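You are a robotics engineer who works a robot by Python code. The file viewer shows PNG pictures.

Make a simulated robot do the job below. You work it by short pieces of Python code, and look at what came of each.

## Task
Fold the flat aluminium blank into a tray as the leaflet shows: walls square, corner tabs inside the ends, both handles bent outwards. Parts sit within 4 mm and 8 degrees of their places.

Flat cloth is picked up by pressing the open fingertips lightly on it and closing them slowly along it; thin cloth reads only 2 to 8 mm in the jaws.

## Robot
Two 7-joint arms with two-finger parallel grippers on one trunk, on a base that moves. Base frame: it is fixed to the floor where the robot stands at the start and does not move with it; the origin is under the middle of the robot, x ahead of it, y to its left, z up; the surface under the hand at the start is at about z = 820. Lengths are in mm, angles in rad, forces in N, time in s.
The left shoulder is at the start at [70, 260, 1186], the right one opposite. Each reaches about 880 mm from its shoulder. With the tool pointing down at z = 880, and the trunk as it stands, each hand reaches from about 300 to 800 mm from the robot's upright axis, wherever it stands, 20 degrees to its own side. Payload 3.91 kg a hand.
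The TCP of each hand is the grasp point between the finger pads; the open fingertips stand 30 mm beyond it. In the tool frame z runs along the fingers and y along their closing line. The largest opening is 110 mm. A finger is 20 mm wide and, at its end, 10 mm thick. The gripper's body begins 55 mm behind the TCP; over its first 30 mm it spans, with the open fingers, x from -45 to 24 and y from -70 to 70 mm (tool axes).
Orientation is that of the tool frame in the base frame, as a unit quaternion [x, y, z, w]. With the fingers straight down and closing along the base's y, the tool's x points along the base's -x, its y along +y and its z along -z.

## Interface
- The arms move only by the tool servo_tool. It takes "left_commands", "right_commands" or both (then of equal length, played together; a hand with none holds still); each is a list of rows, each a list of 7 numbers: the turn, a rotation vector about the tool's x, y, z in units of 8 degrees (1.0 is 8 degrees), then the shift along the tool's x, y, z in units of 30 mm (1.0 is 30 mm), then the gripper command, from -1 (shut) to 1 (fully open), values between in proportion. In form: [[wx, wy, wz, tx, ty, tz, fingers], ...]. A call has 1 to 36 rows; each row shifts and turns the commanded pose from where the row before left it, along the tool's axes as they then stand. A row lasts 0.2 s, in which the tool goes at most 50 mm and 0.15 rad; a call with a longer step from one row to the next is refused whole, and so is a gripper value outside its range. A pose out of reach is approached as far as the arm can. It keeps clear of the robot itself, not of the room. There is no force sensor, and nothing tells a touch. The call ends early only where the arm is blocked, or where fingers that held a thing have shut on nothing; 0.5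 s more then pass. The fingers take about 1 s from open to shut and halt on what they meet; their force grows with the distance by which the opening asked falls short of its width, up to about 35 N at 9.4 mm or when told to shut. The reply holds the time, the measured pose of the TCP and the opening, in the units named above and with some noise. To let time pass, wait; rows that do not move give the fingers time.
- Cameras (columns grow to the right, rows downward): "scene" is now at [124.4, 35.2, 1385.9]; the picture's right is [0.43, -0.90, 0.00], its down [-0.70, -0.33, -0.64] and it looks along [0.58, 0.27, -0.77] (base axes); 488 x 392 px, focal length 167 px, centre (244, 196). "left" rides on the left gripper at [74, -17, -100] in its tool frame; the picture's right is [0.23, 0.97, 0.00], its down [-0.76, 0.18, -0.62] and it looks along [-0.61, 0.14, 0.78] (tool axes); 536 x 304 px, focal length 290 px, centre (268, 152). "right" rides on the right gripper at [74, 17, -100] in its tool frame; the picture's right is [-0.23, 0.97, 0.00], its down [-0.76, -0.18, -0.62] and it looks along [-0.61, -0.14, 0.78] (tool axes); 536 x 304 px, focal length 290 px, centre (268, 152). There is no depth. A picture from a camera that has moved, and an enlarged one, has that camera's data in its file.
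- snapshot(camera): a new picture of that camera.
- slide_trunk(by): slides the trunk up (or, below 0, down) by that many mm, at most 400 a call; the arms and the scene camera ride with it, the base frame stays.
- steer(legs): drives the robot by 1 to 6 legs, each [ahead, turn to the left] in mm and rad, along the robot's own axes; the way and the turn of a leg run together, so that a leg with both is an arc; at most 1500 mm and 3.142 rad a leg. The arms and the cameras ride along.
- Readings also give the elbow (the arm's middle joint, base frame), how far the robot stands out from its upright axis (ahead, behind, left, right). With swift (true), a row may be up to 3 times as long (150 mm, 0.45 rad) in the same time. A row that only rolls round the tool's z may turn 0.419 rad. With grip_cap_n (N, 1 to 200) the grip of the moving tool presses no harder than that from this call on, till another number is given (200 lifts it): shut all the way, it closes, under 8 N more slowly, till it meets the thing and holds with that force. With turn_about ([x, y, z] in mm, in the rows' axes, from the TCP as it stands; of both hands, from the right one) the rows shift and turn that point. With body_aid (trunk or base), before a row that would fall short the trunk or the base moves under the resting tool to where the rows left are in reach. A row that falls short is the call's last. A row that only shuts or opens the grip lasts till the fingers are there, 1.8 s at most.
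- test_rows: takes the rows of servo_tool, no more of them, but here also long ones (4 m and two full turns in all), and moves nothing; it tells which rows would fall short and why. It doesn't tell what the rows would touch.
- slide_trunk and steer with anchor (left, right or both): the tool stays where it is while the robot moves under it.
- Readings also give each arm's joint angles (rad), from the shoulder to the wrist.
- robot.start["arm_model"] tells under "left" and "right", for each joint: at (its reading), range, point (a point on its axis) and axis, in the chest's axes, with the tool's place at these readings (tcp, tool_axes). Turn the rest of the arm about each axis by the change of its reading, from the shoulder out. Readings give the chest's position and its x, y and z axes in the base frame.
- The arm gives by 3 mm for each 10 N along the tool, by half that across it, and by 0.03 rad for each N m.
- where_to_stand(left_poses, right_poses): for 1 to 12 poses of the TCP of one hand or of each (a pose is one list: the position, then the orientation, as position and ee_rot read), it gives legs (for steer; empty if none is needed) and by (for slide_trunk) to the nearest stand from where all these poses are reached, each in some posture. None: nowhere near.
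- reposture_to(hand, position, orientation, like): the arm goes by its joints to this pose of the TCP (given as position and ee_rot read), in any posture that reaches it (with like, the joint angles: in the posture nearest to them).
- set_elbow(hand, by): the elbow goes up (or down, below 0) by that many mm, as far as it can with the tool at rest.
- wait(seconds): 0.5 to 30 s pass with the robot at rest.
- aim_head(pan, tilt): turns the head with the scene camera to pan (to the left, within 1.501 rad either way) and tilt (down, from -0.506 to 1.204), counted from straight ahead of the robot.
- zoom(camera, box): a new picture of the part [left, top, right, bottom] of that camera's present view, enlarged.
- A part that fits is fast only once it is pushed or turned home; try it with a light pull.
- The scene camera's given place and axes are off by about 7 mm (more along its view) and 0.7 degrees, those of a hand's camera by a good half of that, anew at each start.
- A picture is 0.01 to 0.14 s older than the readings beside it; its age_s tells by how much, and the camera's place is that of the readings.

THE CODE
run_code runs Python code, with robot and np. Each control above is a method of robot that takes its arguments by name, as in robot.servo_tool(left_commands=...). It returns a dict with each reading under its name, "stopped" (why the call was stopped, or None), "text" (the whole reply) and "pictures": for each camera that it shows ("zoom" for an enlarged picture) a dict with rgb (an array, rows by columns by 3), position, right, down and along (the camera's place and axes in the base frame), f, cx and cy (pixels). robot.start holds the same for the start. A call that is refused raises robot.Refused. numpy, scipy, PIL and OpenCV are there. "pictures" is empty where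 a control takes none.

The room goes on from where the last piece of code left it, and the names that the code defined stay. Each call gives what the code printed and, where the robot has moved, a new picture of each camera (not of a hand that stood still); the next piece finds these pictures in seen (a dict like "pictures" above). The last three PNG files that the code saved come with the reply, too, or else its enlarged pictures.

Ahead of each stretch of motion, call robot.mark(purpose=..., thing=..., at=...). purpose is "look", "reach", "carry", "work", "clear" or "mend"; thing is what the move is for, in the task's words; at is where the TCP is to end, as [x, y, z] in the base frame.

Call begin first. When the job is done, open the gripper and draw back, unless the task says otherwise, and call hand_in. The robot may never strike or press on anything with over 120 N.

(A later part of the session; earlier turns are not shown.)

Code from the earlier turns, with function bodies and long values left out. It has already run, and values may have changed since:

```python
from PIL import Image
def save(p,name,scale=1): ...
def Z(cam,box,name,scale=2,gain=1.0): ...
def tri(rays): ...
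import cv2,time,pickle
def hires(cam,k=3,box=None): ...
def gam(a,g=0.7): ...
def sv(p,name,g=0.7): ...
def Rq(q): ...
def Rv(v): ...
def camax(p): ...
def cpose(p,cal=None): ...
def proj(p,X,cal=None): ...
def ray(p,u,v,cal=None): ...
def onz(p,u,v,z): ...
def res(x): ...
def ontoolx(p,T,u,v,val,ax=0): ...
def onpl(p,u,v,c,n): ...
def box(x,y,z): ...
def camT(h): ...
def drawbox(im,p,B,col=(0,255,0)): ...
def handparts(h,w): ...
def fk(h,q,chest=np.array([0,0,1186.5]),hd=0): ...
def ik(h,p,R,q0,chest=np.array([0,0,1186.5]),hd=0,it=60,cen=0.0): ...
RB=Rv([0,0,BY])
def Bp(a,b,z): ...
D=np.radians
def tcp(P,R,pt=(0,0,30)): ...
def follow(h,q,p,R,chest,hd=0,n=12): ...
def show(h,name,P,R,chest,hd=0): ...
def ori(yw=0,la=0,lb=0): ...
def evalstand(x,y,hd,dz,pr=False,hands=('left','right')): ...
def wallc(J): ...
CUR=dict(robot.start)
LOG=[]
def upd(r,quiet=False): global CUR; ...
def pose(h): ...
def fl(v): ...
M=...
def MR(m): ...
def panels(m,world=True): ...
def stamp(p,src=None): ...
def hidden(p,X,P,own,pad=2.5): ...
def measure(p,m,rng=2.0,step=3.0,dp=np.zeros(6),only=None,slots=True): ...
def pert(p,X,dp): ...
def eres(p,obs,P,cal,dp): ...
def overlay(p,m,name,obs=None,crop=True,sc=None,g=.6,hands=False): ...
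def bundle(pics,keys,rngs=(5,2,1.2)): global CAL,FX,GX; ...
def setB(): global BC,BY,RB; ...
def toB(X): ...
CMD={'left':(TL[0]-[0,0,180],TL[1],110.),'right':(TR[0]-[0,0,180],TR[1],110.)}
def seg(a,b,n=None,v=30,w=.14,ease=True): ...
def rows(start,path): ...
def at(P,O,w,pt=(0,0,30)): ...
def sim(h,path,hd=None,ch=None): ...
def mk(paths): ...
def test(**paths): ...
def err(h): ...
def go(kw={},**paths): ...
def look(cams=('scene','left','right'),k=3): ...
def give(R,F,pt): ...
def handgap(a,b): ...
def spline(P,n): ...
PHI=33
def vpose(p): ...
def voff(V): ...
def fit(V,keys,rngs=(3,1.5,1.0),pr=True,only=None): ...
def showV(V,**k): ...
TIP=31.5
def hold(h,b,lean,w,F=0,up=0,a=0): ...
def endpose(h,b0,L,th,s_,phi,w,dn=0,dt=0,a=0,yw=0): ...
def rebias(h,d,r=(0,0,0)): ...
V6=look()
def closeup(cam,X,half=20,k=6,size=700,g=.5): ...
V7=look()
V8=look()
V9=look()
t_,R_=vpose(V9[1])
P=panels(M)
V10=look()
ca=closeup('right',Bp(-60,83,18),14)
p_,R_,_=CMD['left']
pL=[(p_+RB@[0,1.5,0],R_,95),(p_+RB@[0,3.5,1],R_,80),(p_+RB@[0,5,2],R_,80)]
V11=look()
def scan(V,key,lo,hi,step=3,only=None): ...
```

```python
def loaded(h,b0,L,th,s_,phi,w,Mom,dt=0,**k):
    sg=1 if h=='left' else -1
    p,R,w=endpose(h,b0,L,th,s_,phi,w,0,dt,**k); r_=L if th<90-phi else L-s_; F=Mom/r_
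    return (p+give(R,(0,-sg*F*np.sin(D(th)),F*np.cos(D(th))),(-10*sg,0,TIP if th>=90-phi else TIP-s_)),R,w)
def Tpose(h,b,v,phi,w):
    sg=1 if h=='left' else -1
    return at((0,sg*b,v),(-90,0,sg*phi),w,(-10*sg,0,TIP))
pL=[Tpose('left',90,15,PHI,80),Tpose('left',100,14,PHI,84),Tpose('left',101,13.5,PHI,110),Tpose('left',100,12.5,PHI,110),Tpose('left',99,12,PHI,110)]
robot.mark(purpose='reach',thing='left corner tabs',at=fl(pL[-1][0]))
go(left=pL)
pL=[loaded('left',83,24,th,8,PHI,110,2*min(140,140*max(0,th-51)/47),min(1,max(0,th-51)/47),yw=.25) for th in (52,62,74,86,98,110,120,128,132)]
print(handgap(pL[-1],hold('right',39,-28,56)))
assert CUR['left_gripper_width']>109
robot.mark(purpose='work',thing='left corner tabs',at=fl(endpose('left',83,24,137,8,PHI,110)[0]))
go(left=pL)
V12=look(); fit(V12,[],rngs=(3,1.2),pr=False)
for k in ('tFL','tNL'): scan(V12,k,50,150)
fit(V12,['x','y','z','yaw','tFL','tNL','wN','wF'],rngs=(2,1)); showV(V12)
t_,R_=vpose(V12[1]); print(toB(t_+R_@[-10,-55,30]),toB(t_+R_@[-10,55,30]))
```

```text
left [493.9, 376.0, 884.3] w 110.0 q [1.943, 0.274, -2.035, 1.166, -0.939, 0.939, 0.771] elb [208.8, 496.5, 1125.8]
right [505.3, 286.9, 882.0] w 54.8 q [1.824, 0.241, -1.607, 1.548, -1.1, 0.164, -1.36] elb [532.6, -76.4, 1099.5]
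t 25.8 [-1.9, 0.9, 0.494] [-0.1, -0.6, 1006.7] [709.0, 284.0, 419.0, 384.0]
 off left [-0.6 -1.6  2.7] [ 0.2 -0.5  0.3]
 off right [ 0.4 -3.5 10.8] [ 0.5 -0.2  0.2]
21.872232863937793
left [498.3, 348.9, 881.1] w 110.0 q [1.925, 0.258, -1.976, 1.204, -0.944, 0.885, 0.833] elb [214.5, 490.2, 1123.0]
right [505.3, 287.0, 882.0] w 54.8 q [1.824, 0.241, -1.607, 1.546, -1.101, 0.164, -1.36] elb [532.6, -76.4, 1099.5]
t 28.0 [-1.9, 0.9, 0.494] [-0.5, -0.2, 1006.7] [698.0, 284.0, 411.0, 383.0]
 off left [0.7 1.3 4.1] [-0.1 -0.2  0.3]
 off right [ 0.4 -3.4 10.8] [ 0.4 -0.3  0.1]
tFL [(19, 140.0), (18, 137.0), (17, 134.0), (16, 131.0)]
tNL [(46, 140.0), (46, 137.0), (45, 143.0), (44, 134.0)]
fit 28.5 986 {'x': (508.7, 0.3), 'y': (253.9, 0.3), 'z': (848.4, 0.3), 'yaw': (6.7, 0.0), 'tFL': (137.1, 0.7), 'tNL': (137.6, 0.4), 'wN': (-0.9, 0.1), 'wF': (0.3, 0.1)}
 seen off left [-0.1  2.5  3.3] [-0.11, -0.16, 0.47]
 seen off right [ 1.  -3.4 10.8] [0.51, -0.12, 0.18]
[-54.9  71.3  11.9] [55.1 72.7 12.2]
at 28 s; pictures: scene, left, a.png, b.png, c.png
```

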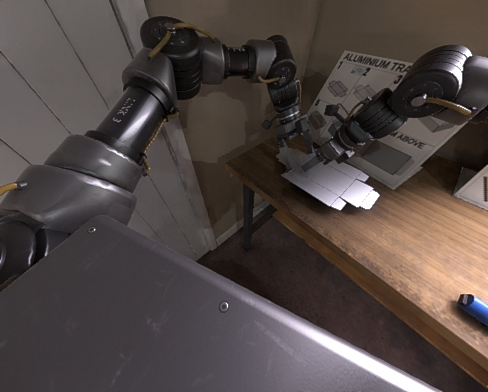

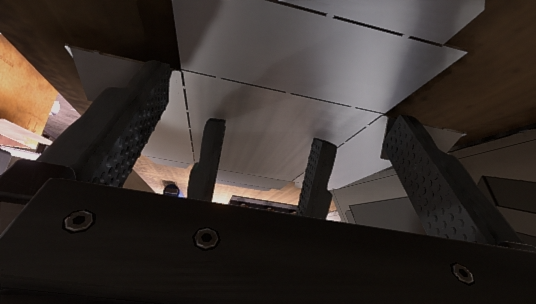

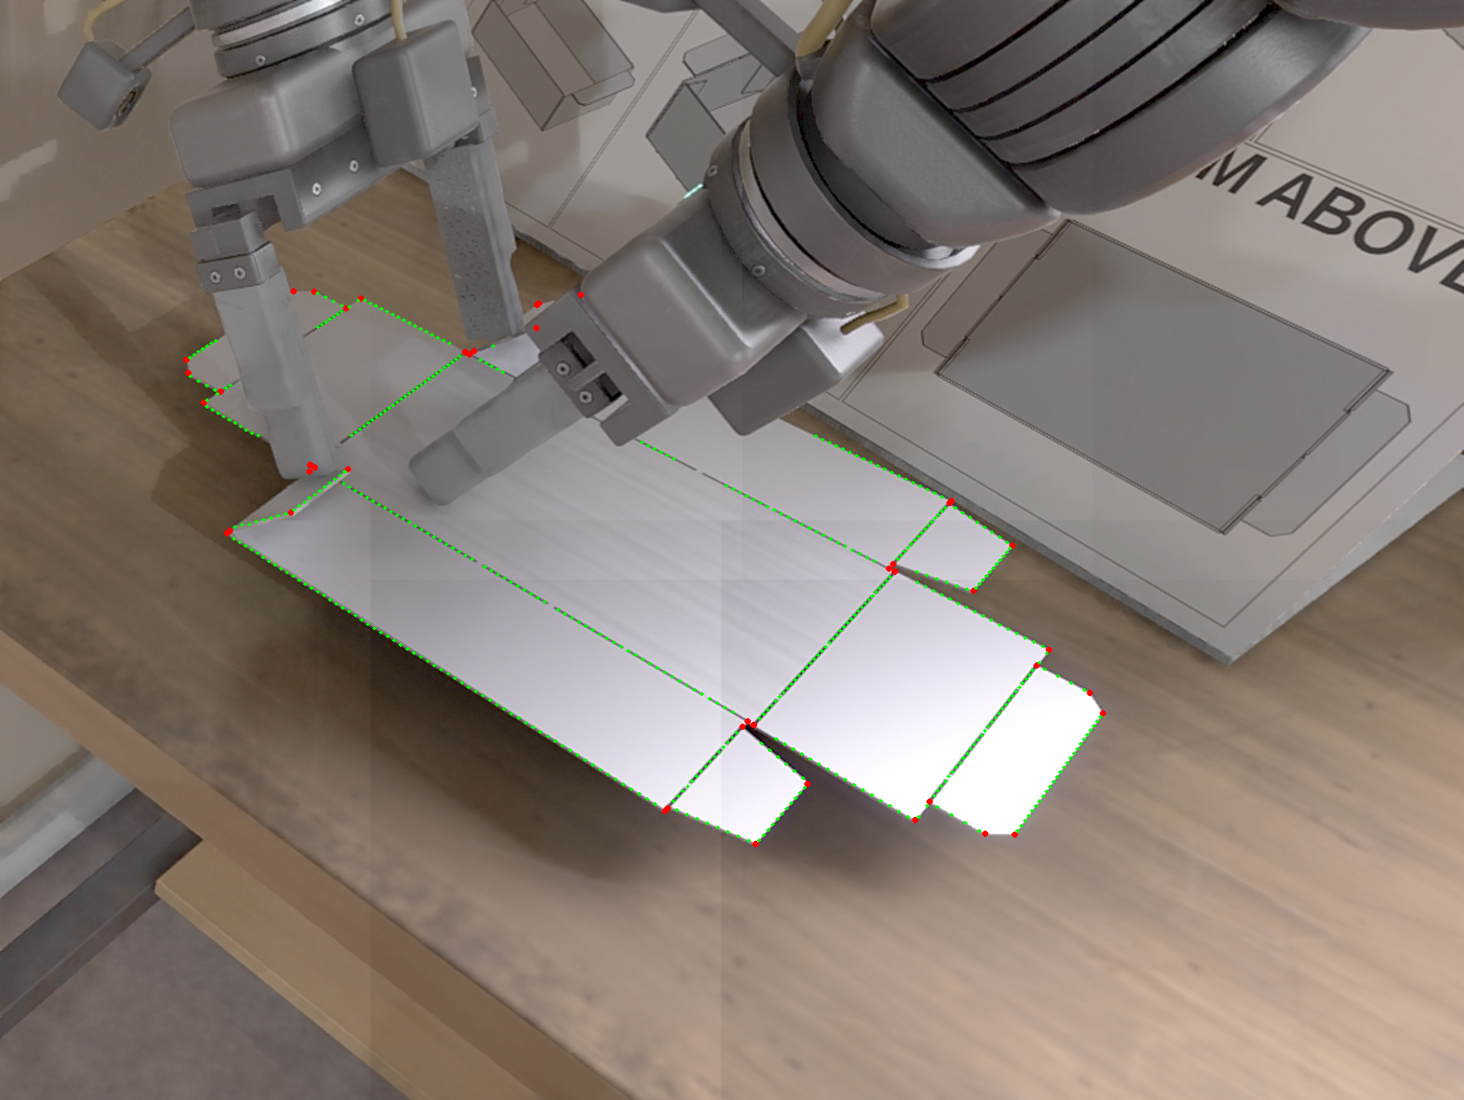

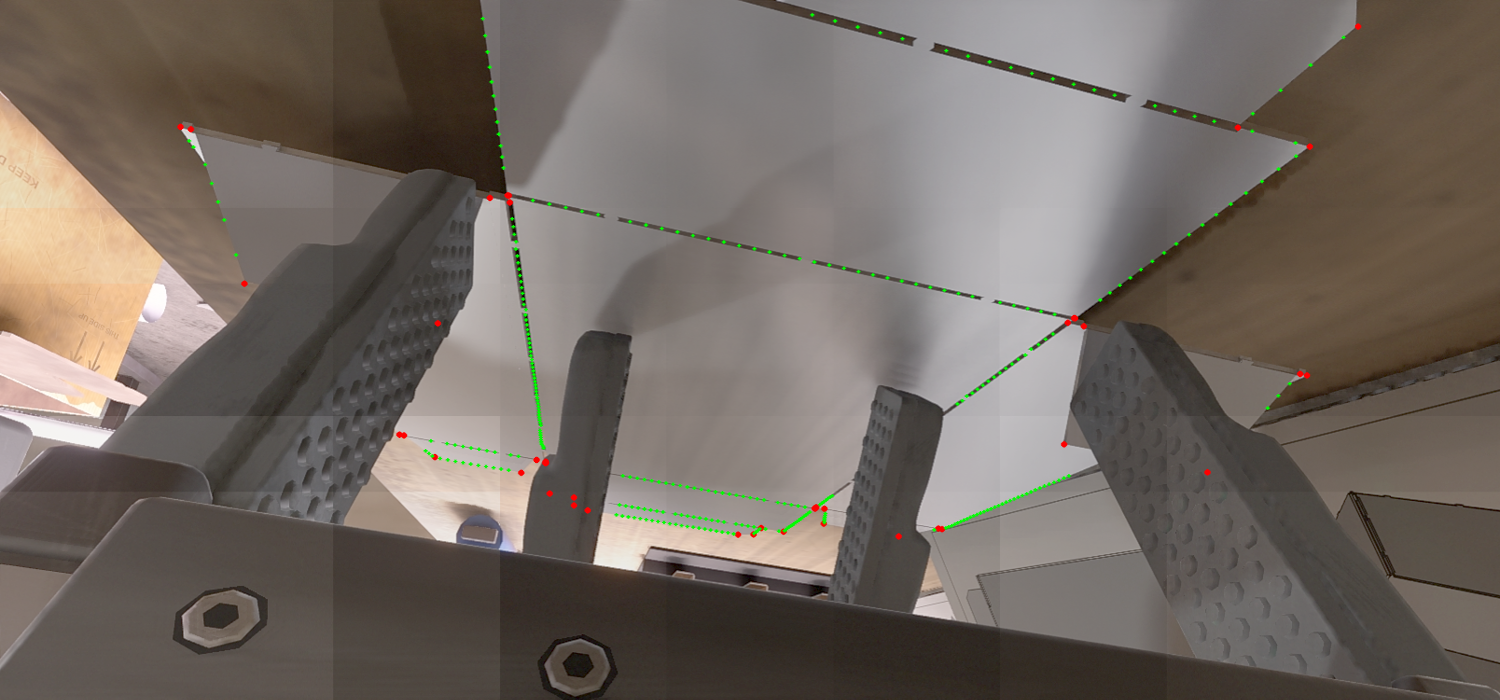

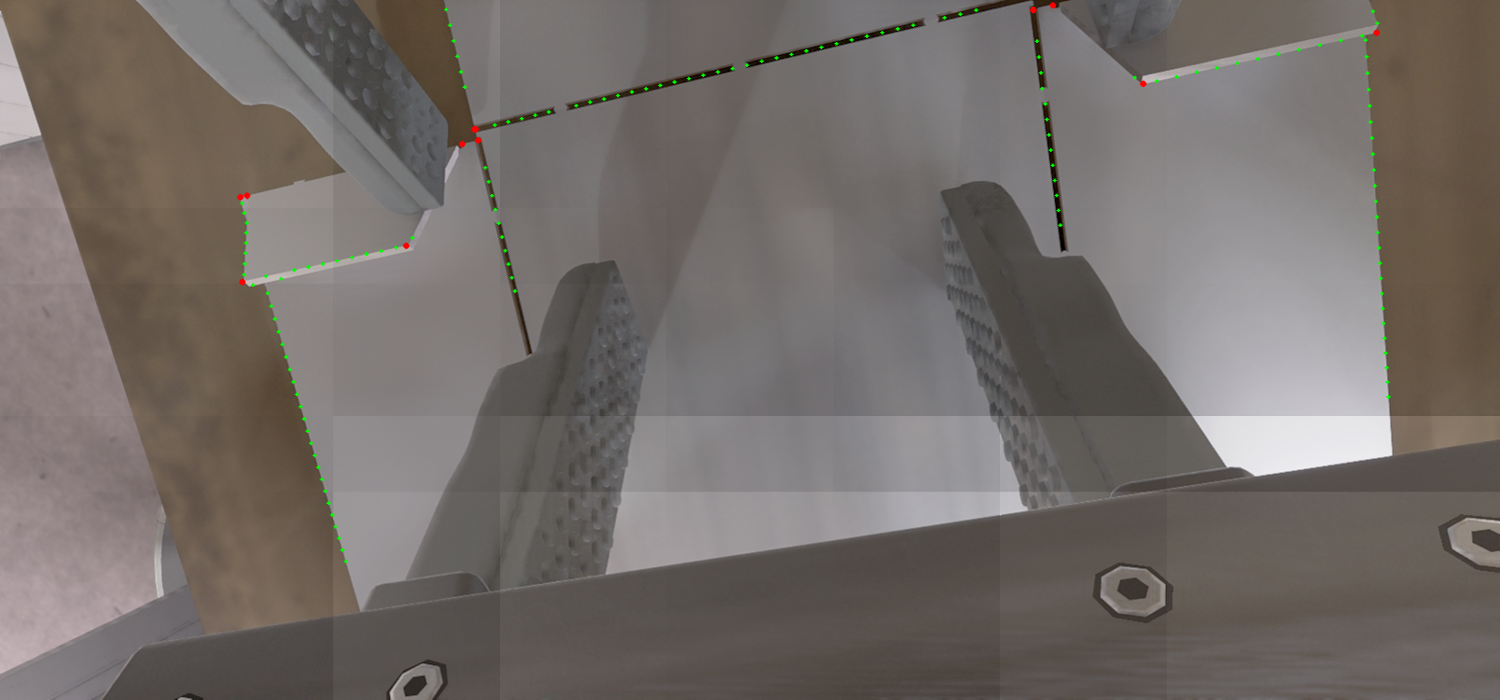

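```python
pL=[loaded('left',83,24,th,8,PHI,110,Mo,0,yw=.1) for th,Mo in ((118,150),(100,50))]+[Tpose('left',87,19,PHI,110),Tpose('left',90,26,PHI,110)]
robot.mark(purpose='clear',thing='left corner tabs',at=fl(pL[-1][0]))
go(left=pL)
V13=look(); fit(V13,[],rngs=(3,1.2),pr=False)
for k in ('tFL','tNL'): scan(V13,k,60,120)
fit(V13,['x','y','z','yaw','tFL','tNL','wN','wF'],rngs=(2,1)); showV(V13)
```

```text
left [496.0, 367.6, 895.9] w 110.0 q [1.957, 0.262, -2.014, 1.164, -0.962, 0.948, 0.785] elb [211.0, 493.7, 1133.3]
right [505.3, 287.0, 882.0] w 54.8 q [1.824, 0.241, -1.607, 1.548, -1.1, 0.164, -1.358] elb [532.6, -76.4, 1099.5]
t 30.1 [-1.9, 0.9, 0.494] [-0.0, -0.6, 1006.7] [707.0, 284.0, 413.0, 384.0]
 off left [ 0.5 -1.2  0.3] [-0.2 -0.2  0.4]
 off right [ 0.4 -3.4 10.8] [ 0.5 -0.1  0.2]
tFL [(27, 69.0), (26, 75.0), (26, 72.0), (26, 66.0)]
tNL [(52, 69.0), (52, 66.0), (50, 72.0), (48, 75.0)]
fit 31.1 1019 {'x': (508.8, 0.3), 'y': (253.9, 0.3), 'z': (848.2, 0.3), 'yaw': (6.7, 0.0), 'tFL': (68.7, 0.7), 'tNL': (69.0, 0.6), 'wN': (-1.1, 0.1), 'wF': (0.2, 0.1)}
 seen off left [ 0.3 -0.8 -1.4] [-0.07, -0.12, 0.49]
 seen off right [ 1.2 -3.5 10.5] [0.58, -0.1, 0.18]
at 30 s; pictures: scene, left, a.png, b.png, c.png
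```

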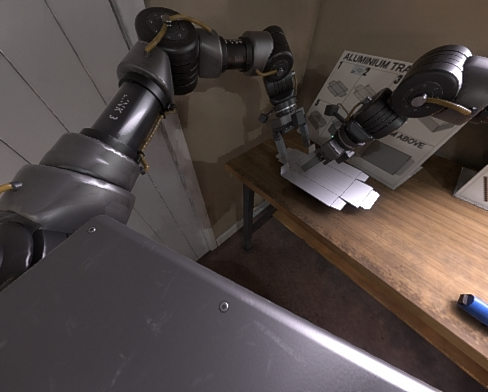

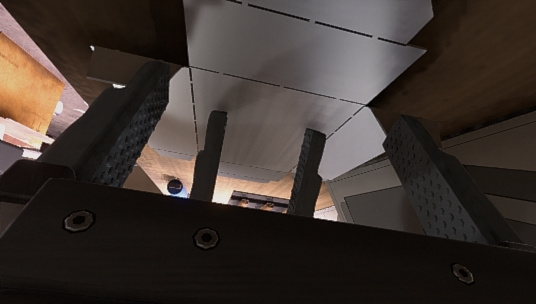

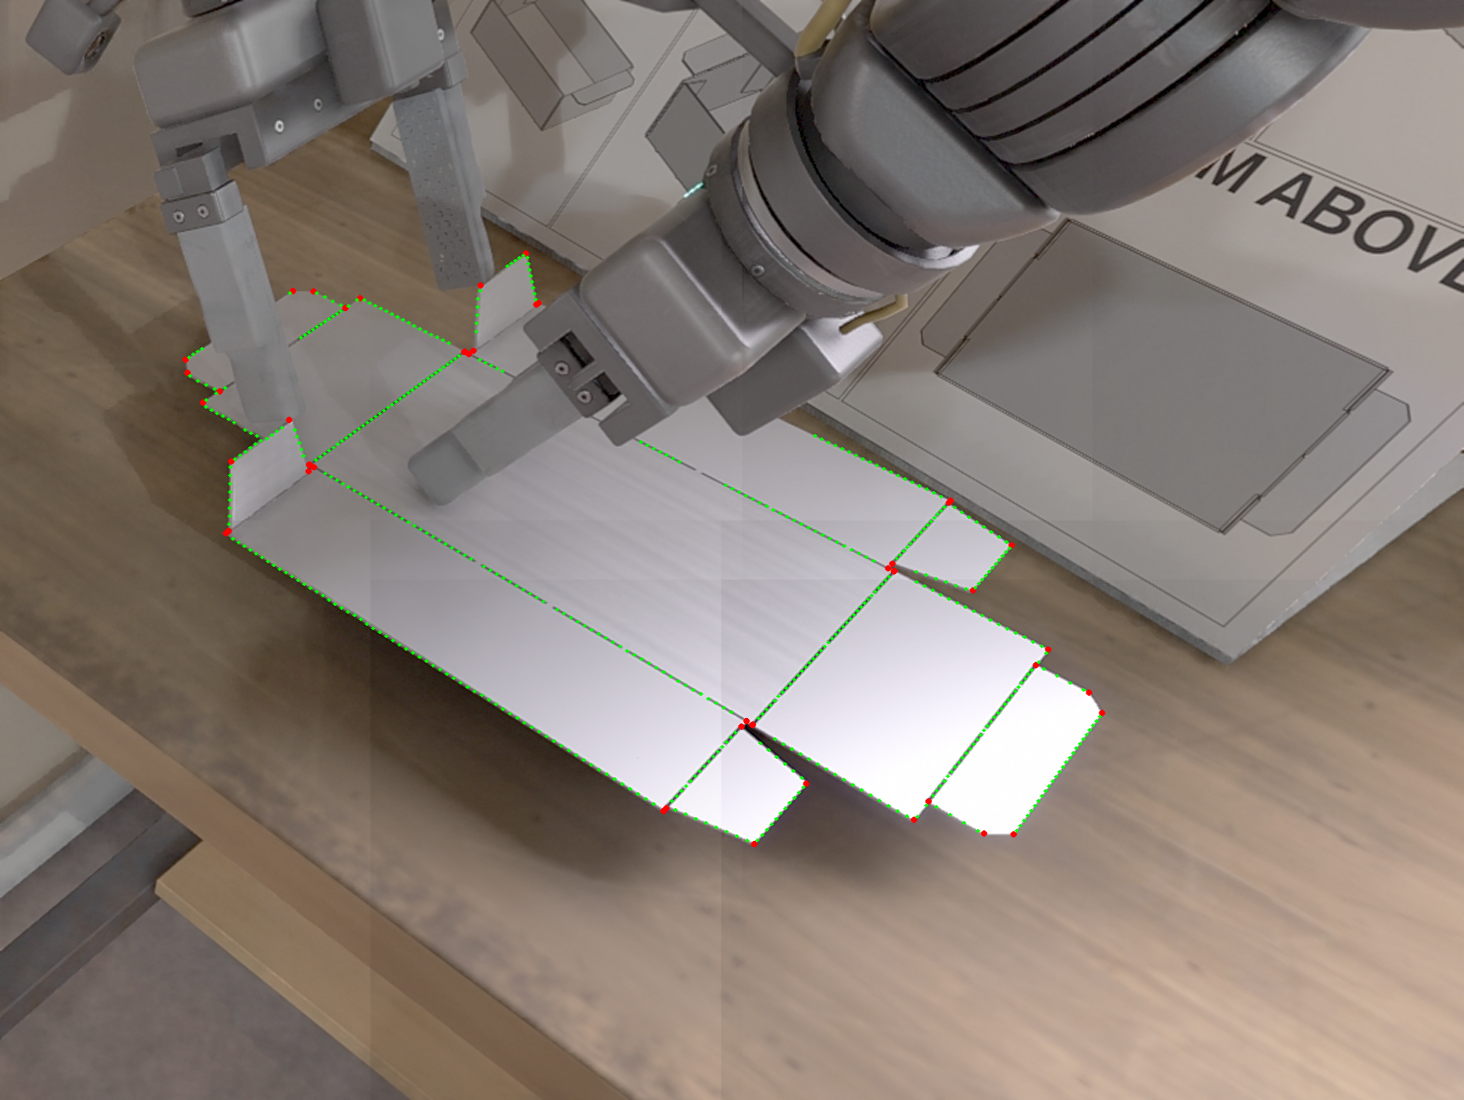

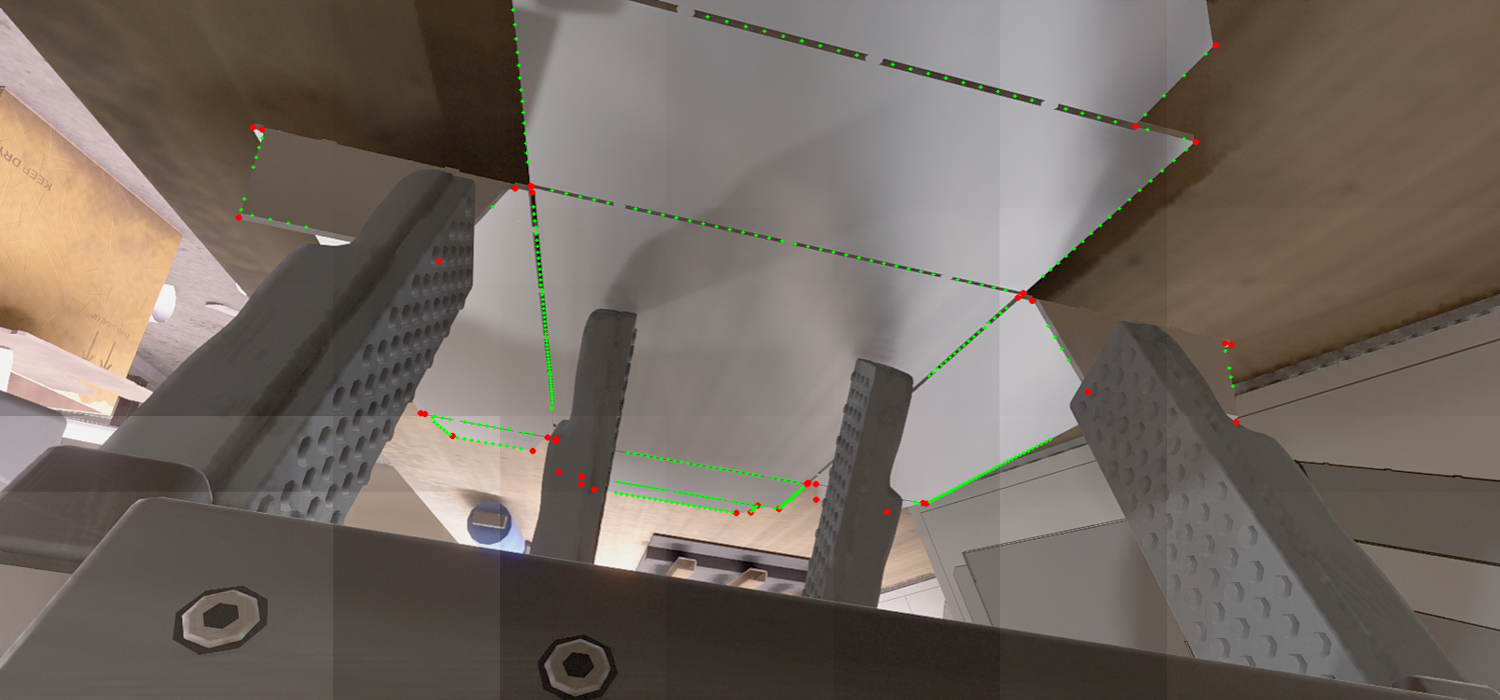

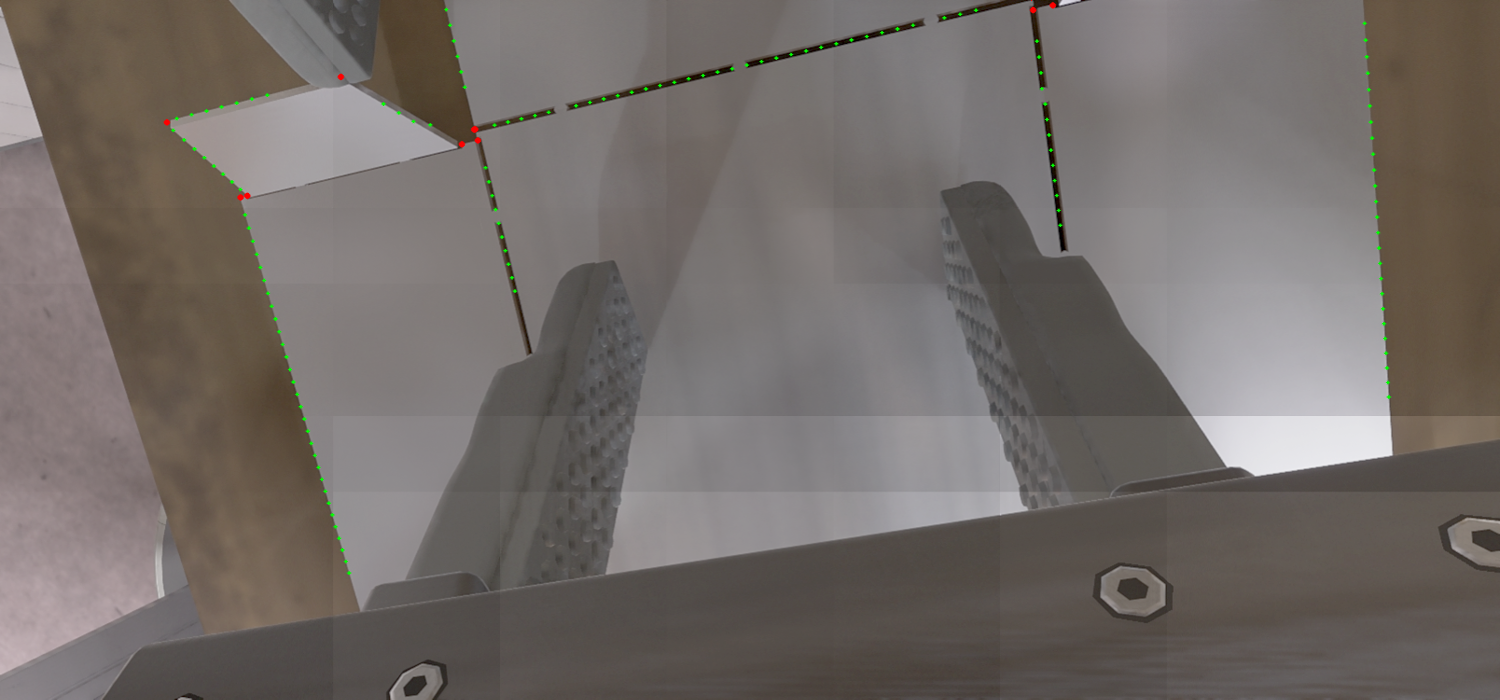

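```python
Image.fromarray(np.hstack([closeup('scene',Bp(-62,92,22),22),closeup('scene',Bp(62,92,22),22)])).save('a.png')
Image.fromarray(np.hstack([closeup('right',Bp(-60,88,18),14),closeup('left',Bp(-88,85,6),16)])).save('b.png')
t_,R_=vpose(V13[1]); P=panels(M)
for n in ('tNL','tFL'): print(n,(P[n]-t_)@R_)
print(robot.snapshot(camera='scene')['text'])
```

```text
tNL [[ -1.3 -53.9  55.5]
 [ -6.2 -61.   32. ]
 [ -5.7 -93.   32.3]
 [ -0.6 -99.4  55.9]]
tFL [[-1.8 52.5 56.3]
 [-6.7 59.5 32.7]
 [-7.  91.5 32.8]
 [-2.1 98.  56.4]]
taken
at 30 s; pictures: a.png, b.png
```

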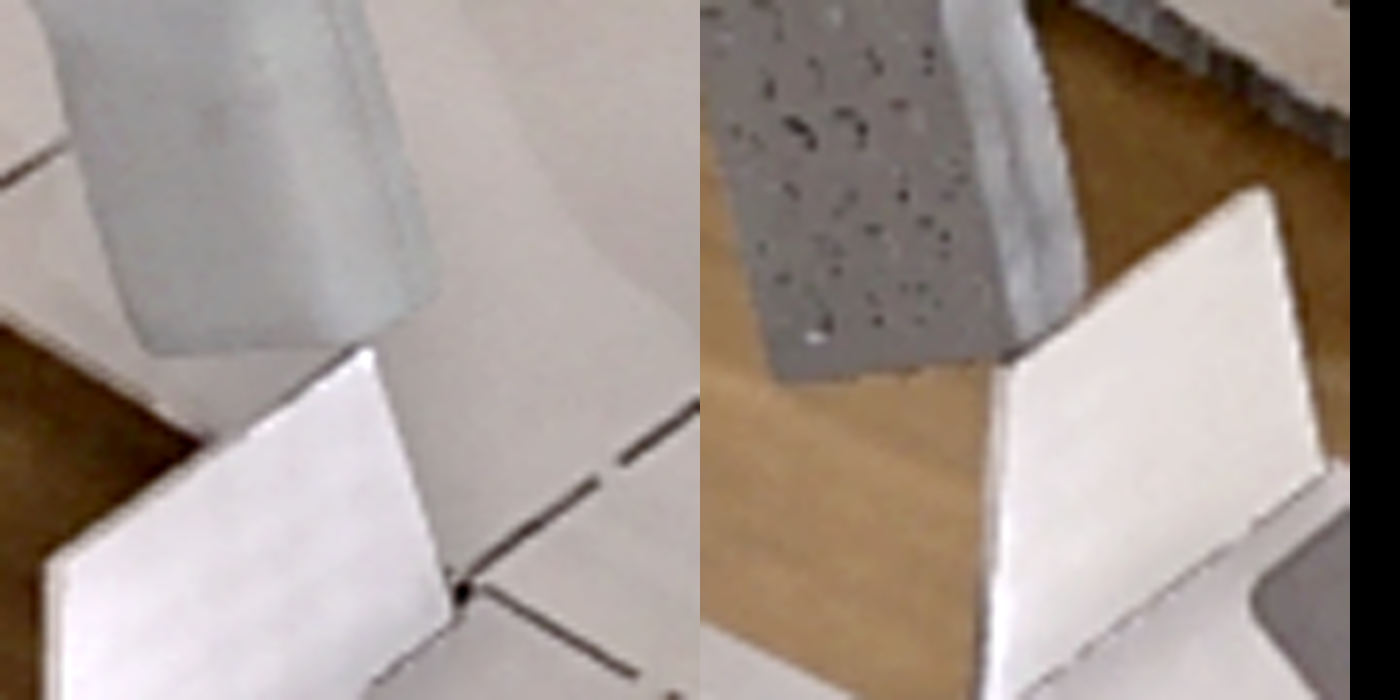

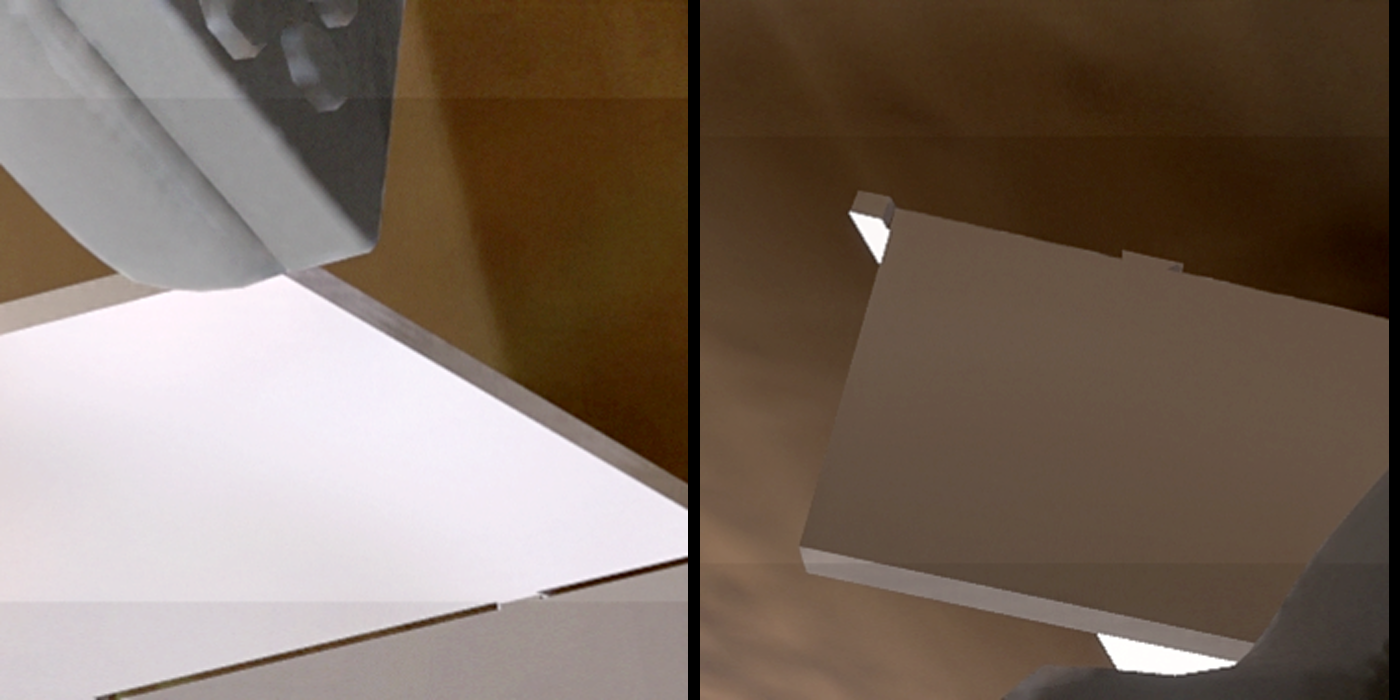

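```python
pL=[Tpose('left',95,28,PHI,110),Tpose('left',101,26,PHI,110)]
robot.mark(purpose='reach',thing='left corner tabs',at=fl(Tpose('left',94,15,PHI,110)[0]))
go(left=pL)
V14=look(); fit(V14,[],rngs=(3,1.2),pr=False)
for k in ('tFL','tNL'): scan(V14,k,0,100)
fit(V14,['x','y','z','yaw','tFL','tNL','wN','wF'],rngs=(2,1)); overlay(V14[2],M,'a.png',V14[2]['obs'],crop=False)
```

```text
left [494.3, 378.3, 897.0] w 110.0 q [1.96, 0.267, -2.035, 1.145, -0.965, 0.97, 0.761] elb [208.7, 495.2, 1136.9]
right [505.3, 287.0, 882.0] w 54.8 q [1.824, 0.241, -1.607, 1.548, -1.1, 0.164, -1.358] elb [532.6, -76.4, 1099.5]
t 30.9 [-1.9, 0.9, 0.494] [-0.1, -0.4, 1006.7] [711.0, 284.0, 416.0, 383.0]
 off left [ 0.  -1.4  1.4] [-0.2 -0.2  0.4]
 off right [ 0.4 -3.4 10.8] [ 0.5 -0.1  0.2]
tFL [(30, 72.0), (30, 69.0), (30, 66.0), (30, 63.0)]
tNL [(57, 69.0), (56, 72.0), (56, 66.0), (46, 75.0)]
fit 33.5 1058 {'x': (508.8, 0.3), 'y': (254.0, 0.3), 'z': (848.4, 0.3), 'yaw': (6.7, 0.0), 'tFL': (68.4, 0.6), 'tNL': (68.9, 0.5), 'wN': (-1.1, 0.1), 'wF': (0.3, 0.1)}
 seen off left [-0.2 -0.6 -0.8] [-0.08, -0.15, 0.52]
 seen off right [ 1.2 -3.4 10.8] [0.55, -0.11, 0.19]
at 31 s; pictures: scene, left, a.png
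```

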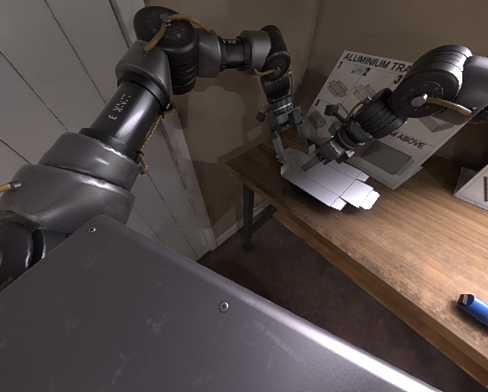

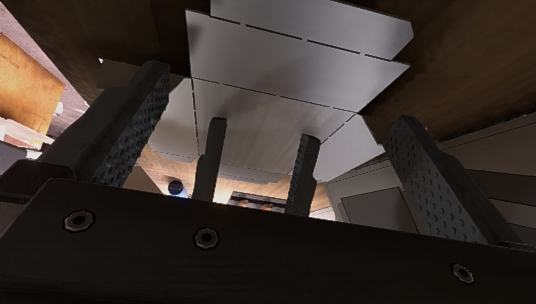

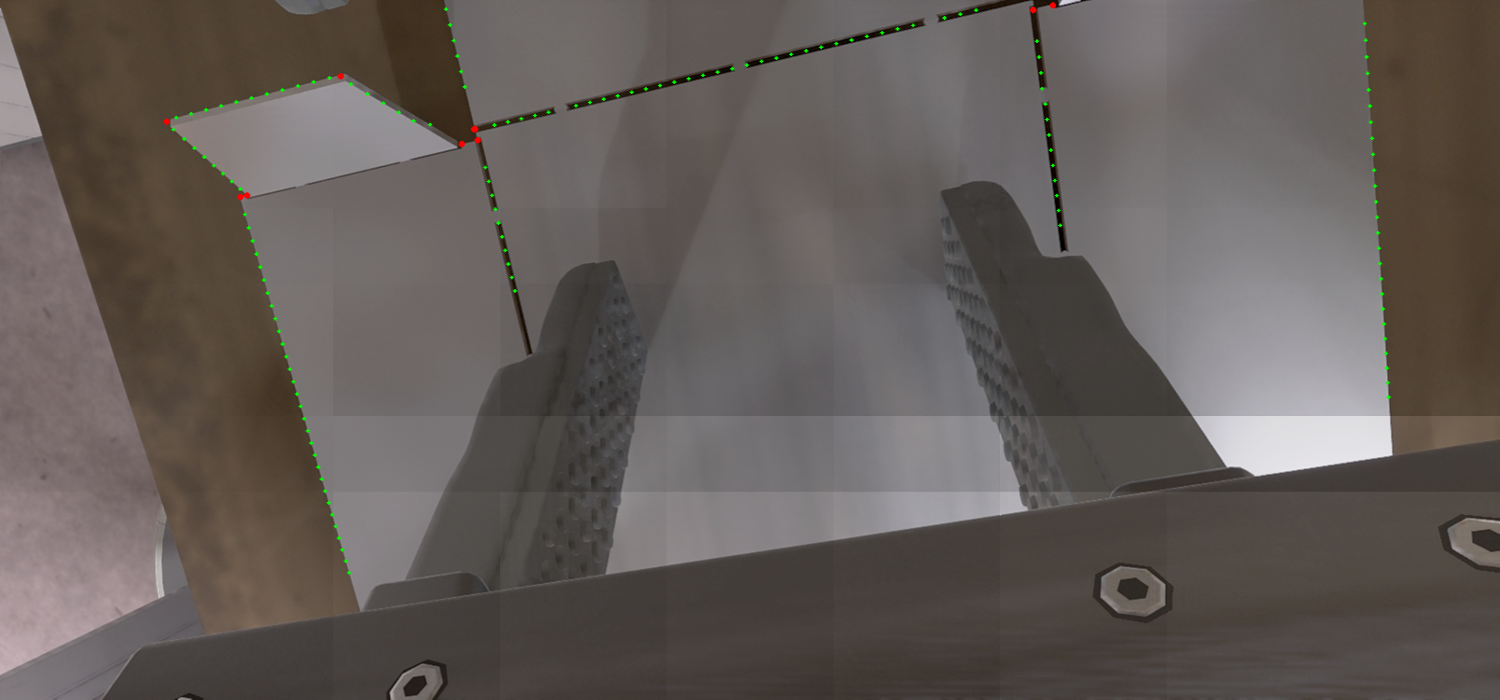

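```python
rebias('left',(0,-.9,-.2),(-.1,-.15,.3))
pL=[Tpose('left',98,19,PHI,110),Tpose('left',93,15.5,PHI,110)]
go(left=pL)
pL=[loaded('left',83,24,th,8,PHI,110,Mo,0.3,yw=.2) for th,Mo in ((70,50),(80,200),(90,260),(98,260))]
robot.mark(purpose='work',thing='left corner tabs',at=fl(endpose('left',83,24,98,8,PHI,110)[0]))
go(left=pL)
def quick(keys,lo=None,hi=None,cams=('scene','left','right'),extra=('x','y','z','yaw')):
    V=look(cams)
    if lo is not None:
        fit(V,[],rngs=(3,1.2),pr=False)
        for k in keys: scan(V,k,lo,hi)
    fit(V,list(extra)+list(keys),rngs=(2.5,1.5,1)); return V
V15=quick(('tFL','tNL'),80,110)
upd(robot.wait(seconds=4.5)); print(err('left'))
V16=quick(('tFL','tNL'))
```

```text
left [495.1, 372.9, 884.4] w 110.0 q [1.939, 0.265, -2.023, 1.161, -0.956, 0.941, 0.764] elb [211.7, 493.7, 1127.1]
right [505.2, 287.0, 882.0] w 54.8 q [1.824, 0.241, -1.607, 1.548, -1.1, 0.164, -1.358] elb [532.6, -76.4, 1099.5]
t 31.7 [-1.9, 0.9, 0.494] [-0.1, -0.5, 1006.7] [709.0, 284.0, 415.0, 383.0]
 off left [ 0.2  1.1 -0.7] [-0.  -0.2 -0.2]
 off right [ 0.3 -3.4 10.8] [ 0.5 -0.1  0.2]
left [496.3, 359.2, 886.2] w 109.9 q [1.951, 0.257, -2.032, 1.196, -0.908, 0.929, 0.834] elb [214.0, 492.6, 1132.1]
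right [505.2, 287.1, 882.0] w 54.8 q [1.826, 0.241, -1.607, 1.548, -1.101, 0.166, -1.358] elb [532.6, -76.4, 1099.5]
t 32.9 [-1.9, 0.9, 0.494] [-0.2, -0.2, 1006.1] [703.0, 284.0, 412.0, 383.0]
 off left [-0.1  2.8  2.5] [ 0.4 -0.2  0. ]
 off right [ 0.3 -3.3 10.8] [ 0.4 -0.1  0.1]
tFL [(26, 98.0), (25, 104.0), (25, 101.0), (25, 95.0)]
tNL [(50, 98.0), (47, 95.0), (46, 101.0), (37, 104.0)]
fit 34.4 1022 {'x': (508.6, 0.3), 'y': (254.1, 0.3), 'z': (848.5, 0.3), 'yaw': (6.7, 0.0), 'tFL': (97.8, 0.5), 'tNL': (96.0, 0.4)}
 seen off left [-0.1  3.5  0.6] [0.26, -0.03, 0.21]
 seen off right [ 0.9 -3.3 10.9] [0.51, -0.09, 0.18]
left [496.3, 358.8, 886.1] w 109.9 q [1.951, 0.257, -2.032, 1.197, -0.906, 0.927, 0.836] elb [214.0, 492.6, 1132.1]
right [505.1, 287.1, 882.0] w 54.8 q [1.826, 0.241, -1.607, 1.548, -1.101, 0.166, -1.36] elb [534.9, -73.0, 1099.6]
t 37.6 [-1.9, 0.9, 0.494] [-0.2, -0.2, 1006.1] [702.0, 284.0, 412.0, 383.0]
(array([-0.2,  2.4,  2.4]), array([ 0.3, -0.2,  0. ]))
fit 33.9 1017 {'x': (508.5, 0.3), 'y': (254.1, 0.3), 'z': (848.5, 0.3), 'yaw': (6.7, 0.0), 'tFL': (98.6, 0.5), 'tNL': (96.6, 0.4)}
 seen off left [-0.2  3.4  0.5] [0.23, -0.04, 0.19]
 seen off right [ 0.8 -3.3 10.9] [0.51, -0.09, 0.2]
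at 38 s; pictures: scene, left, 734_zoom.png, 735_zoom.png, 736_zoom.png
```

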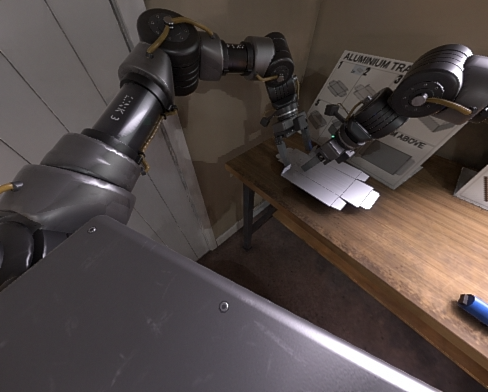

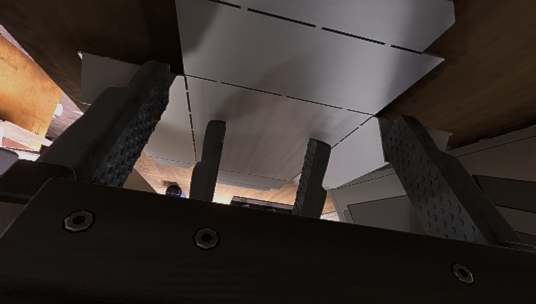

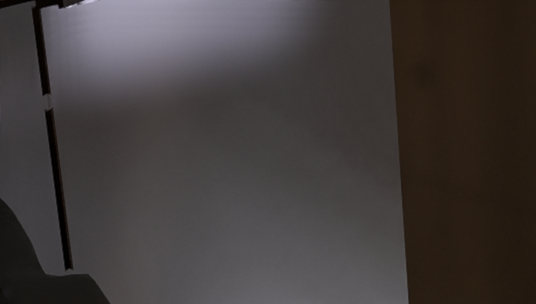

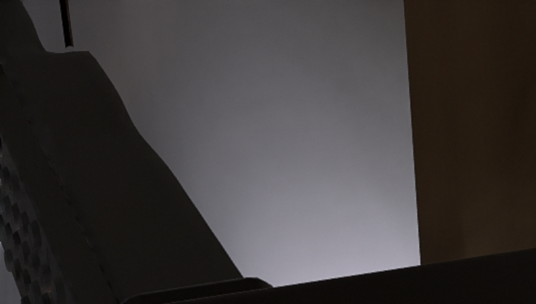

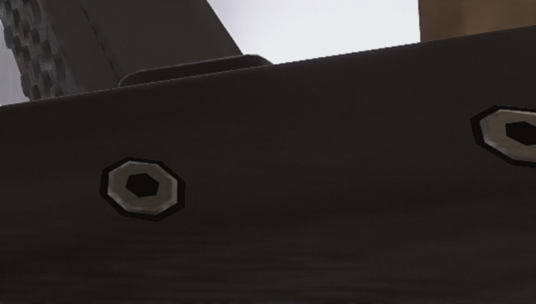

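```python
pL=[Tpose('left',86,17,PHI,110),Tpose('left',91,18,PHI,110),Tpose('left',95,20,PHI,110)]
robot.mark(purpose='clear',thing='left corner tabs',at=fl(pL[-1][0]))
go(left=pL)
V17=quick(('tFL','tNL'),60,100); overlay(V17[2],M,'a.png',V17[2]['obs'],crop=False)
```

```text
left [495.2, 374.2, 889.0] w 110.0 q [1.962, 0.264, -2.061, 1.166, -0.911, 0.967, 0.798] elb [211.3, 491.1, 1138.3]
right [505.1, 287.1, 882.0] w 54.8 q [1.826, 0.241, -1.607, 1.548, -1.1, 0.164, -1.358] elb [534.9, -73.0, 1099.6]
t 38.5 [-1.9, 0.9, 0.494] [-0.1, -0.5, 1006.1] [709.0, 284.0, 415.0, 383.0]
 off left [ 0.4  0.4 -0.6] [ 0.1 -0.2  0.2]
 off right [ 0.2 -3.3 10.8] [ 0.6 -0.1  0.2]
tFL [(28, 75.0), (28, 72.0), (28, 69.0), (28, 66.0)]
tNL [(53, 69.0), (53, 66.0), (52, 75.0), (52, 72.0)]
fit 39.7 1048 {'x': (508.8, 0.3), 'y': (253.9, 0.3), 'z': (848.5, 0.3), 'yaw': (6.7, 0.0), 'tFL': (69.5, 0.7), 'tNL': (70.3, 0.6)}
 seen off left [ 0.2  0.8 -1.5] [0.12, -0.14, 0.16]
 seen off right [ 1.1 -3.6 10.9] [0.59, -0.09, 0.2]
at 39 s; pictures: scene, left, a.png
```

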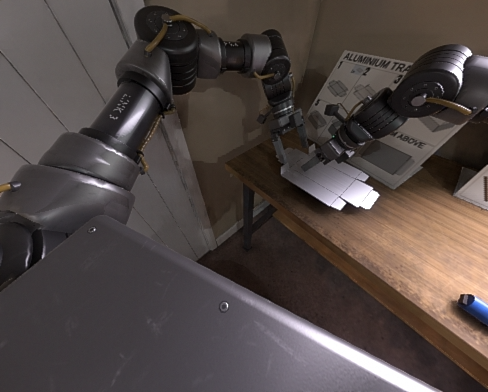

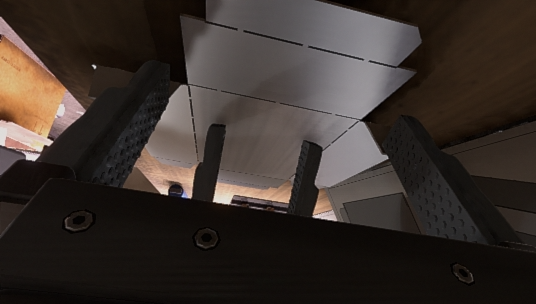

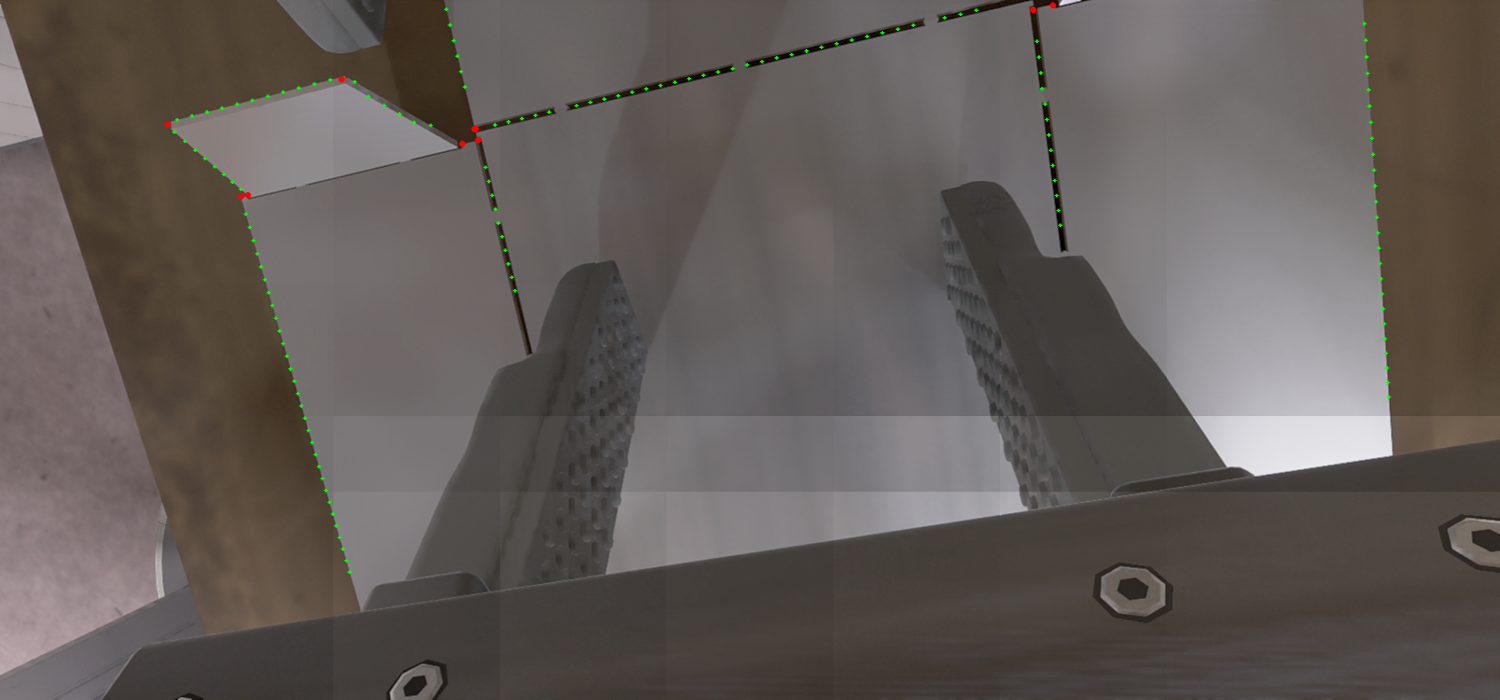

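```python
rebias('left',(0.2,.6,-.9),(.1,-.15,.1)); rebias('right',(.5,0,0),(0,-.1,.15))
up_=hold('right',39,-28,56,up=8)
pR=seg(CMD['right'],up_,2,ease=False)+spline([up_,hold('right',20,-28,70,up=35),Tpose('right',-122,55,PHI,110),endpose('right',83,24,0,-16,PHI,110,-3)],10)
upL=Tpose('left',94,36,PHI,84)
pL=seg(CMD['left'],upL,2,ease=False)+spline([upL,Tpose('left',85,48,PHI,56),hold('left',-33,30,56,up=35),hold('left',-33,30,56,up=4)],10)
test(left=pL,right=pR); print([round(handgap(a,b)) for a,b in zip(pL,pR)])
def phif(th): return float(np.interp(th,[95,150],[33,24]))
print([round(handgap(hold('left',-33,30,56),loaded('right',83,24,th,8,phif(th),110,260))) for th in (90,120,137,150,155)])
```

```text
sim left 12 q [1.93, 0.1, -1.87, 1.3, -0.92, 0.73, 1.08] err 0.0 wall 62 leaflet 112 lowest 854 elb [ 250.   438.  1131.3]
sim right 12 q [1.8, 0.75, -1.54, 2.04, -1.08, 0.15, -1.38] err 0.0 wall 414 leaflet 69 lowest 849 elb [ 551.4 -267.7 1074.2]
every row is in reach
[44, 43, 42, 34, 17, 1, 1, 5, 9, 16, 39, 72]
[36, 29, 27, 26, 26]
at 39 s; pictures: scene
```

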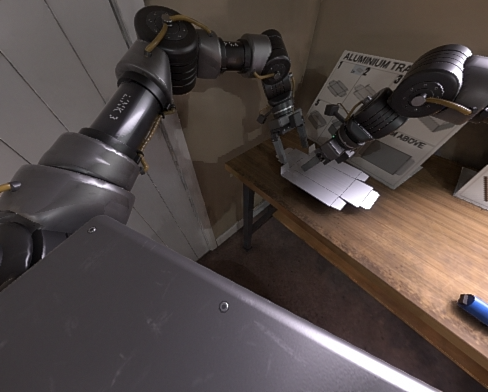

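```python
def gaps(pL,pR):
    n=max(len(pL),len(pR)); return [round(handgap(pL[min(i,len(pL)-1)],pR[min(i,len(pR)-1)])) for i in range(n)]
pR=seg(CMD['right'],up_,2,ease=False)+spline([up_,hold('right',-20,-29,70,up=38),Tpose('right',-125,50,PHI,110),endpose('right',83,24,0,-16,PHI,110,-3)],10)
pL=seg(CMD['left'],upL,3,ease=False)+spline([upL,Tpose('left',88,48,PHI,56),hold('left',-28,30,56,up=35),hold('left',-33,30,56,up=4)],11)
g_=gaps(pL,pR); print(g_); assert min(g_)>30
print(robot.test_rows(**mk(dict(left=pL,right=pR)))['text'])
robot.mark(purpose='reach',thing='right corner tabs',at=fl(pR[-1][0]))
go(left=pL,right=pR)
V18=quick(('tFL','tNL','wN','wF','eL','eR')); showV(V18)
```

```text
[43, 42, 49, 53, 50, 38, 21, 12, 17, 32, 57, 80, 74, 72]
Traceback (most recent call last):
  File "code38", line 5, in <module>
    g_=gaps(pL,pR); print(g_); assert min(g_)>30
                                      ^^^^^^^^^^
AssertionError
at 39 s; pictures: none, as the robot has not moved
```

```python
pR=seg(CMD['right'],up_,2,ease=False)+spline([up_,hold('right',-20,-31,70,up=38),Tpose('right',-125,50,PHI,110),endpose('right',83,24,0,-16,PHI,110,-3)],9)
upL=Tpose('left',94,38,PHI,70)
pL=seg(CMD['left'],upL,4,ease=False)+spline([upL,Tpose('left',80,42,PHI,56),hold('left',-20,30,56,up=28),hold('left',-33,30,56,up=4)],10)
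g_=gaps(pL,pR); print(g_); assert min(g_)>30
tx=robot.test_rows(**mk(dict(left=pL,right=pR)))['text']; print(tx); assert 'every row is in reach' in tx
robot.mark(purpose='reach',thing='right corner tabs',at=fl(pR[-1][0]))
go(left=pL,right=pR)
V18=quick(('tFL','tNL','wN','wF','eL','eR')); showV(V18)
```

```text
[43, 42, 49, 56, 54, 45, 36, 38, 54, 79, 98, 83, 75, 72]
every row is in reach
Traceback (most recent call last):
  File "code39", line 7, in <module>
    go(left=pL,right=pR)
    ~~^^^^^^^^^^^^^^^^^^
  File "code18", line 36, in go
    r_=robot.servo_tool(**mk(paths),**kw); upd(r_)
Refused: row 10 steps farther than a row can; nothing moved
at 39 s; pictures: scene
```

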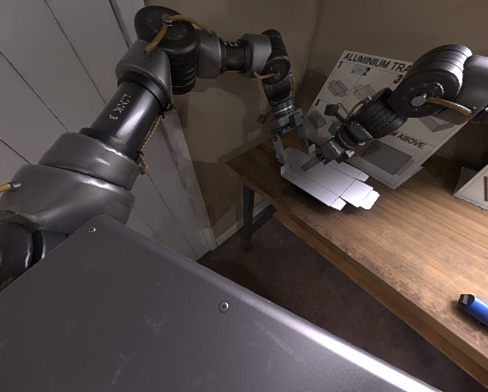

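```python
for h,v in mk(dict(left=pL,right=pR)).items():
    v=np.array(v); print(h,np.linalg.norm(v[:,3:6],axis=1)*30,np.linalg.norm(v[:,:3],axis=1)*8)
print([toB(p[0]) for p in pL]); print([toB(p[0]) for p in pR])
```

```text
left_commands [ 4.7  4.7  4.7  4.7  3.1  8.1 14.9 21.5 25.5 25.6 21.8 15.6  9.4  4.7] [0.1 0.1 0.1 0.1 0.  0.1 0.3 0.5 0.6 0.6 0.5 0.3 0.1 0. ]
right_commands [ 9.4  9.4 10.5 10.4  6.4  3.2  5.9 22.3 41.  50.7 41.2  0.   0.   0. ] [0.1 0.1 0.5 0.8 0.9 0.9 0.8 0.5 0.3 0.1 0.  0.  0.  0. ]
[array([  0.2, 120.7,  44.8]), array([  0.1, 120.3,  49.5]), array([  0. , 119.9,  54.2]), array([ -0. , 119.5,  59. ]), array([ -0. , 116.5,  59.6]), array([  0. , 108.4,  60.2]), array([ 0. , 93.5, 60.6]), array([-0. , 72. , 60.1]), array([-0. , 46.6, 58.3]), array([-0. , 21.1, 55.2]), array([-0. , -0.2, 50.7]), array([ -0. , -14.9,  45.4]), array([ -0. , -22.7,  40.4]), array([ -0. , -25.7,  36.7])]
[array([ 0.2, 34.7, 31.8]), array([ 0. , 32.8, 40.9]), array([ 0. , 23.6, 46.1]), array([ 0. , 15.8, 52.9]), array([-0. , 13.8, 58.9]), array([ 0. , 14.4, 62.1]), array([-0. ,  8.6, 61.1]), array([  0. , -13.1,  55.9]), array([  0. , -53.3,  47.6]), array([  -0. , -103.2,   38.6]), array([  -0. , -143.8,   31.9])]
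at 39 s; pictures: none, as the robot has not moved
```

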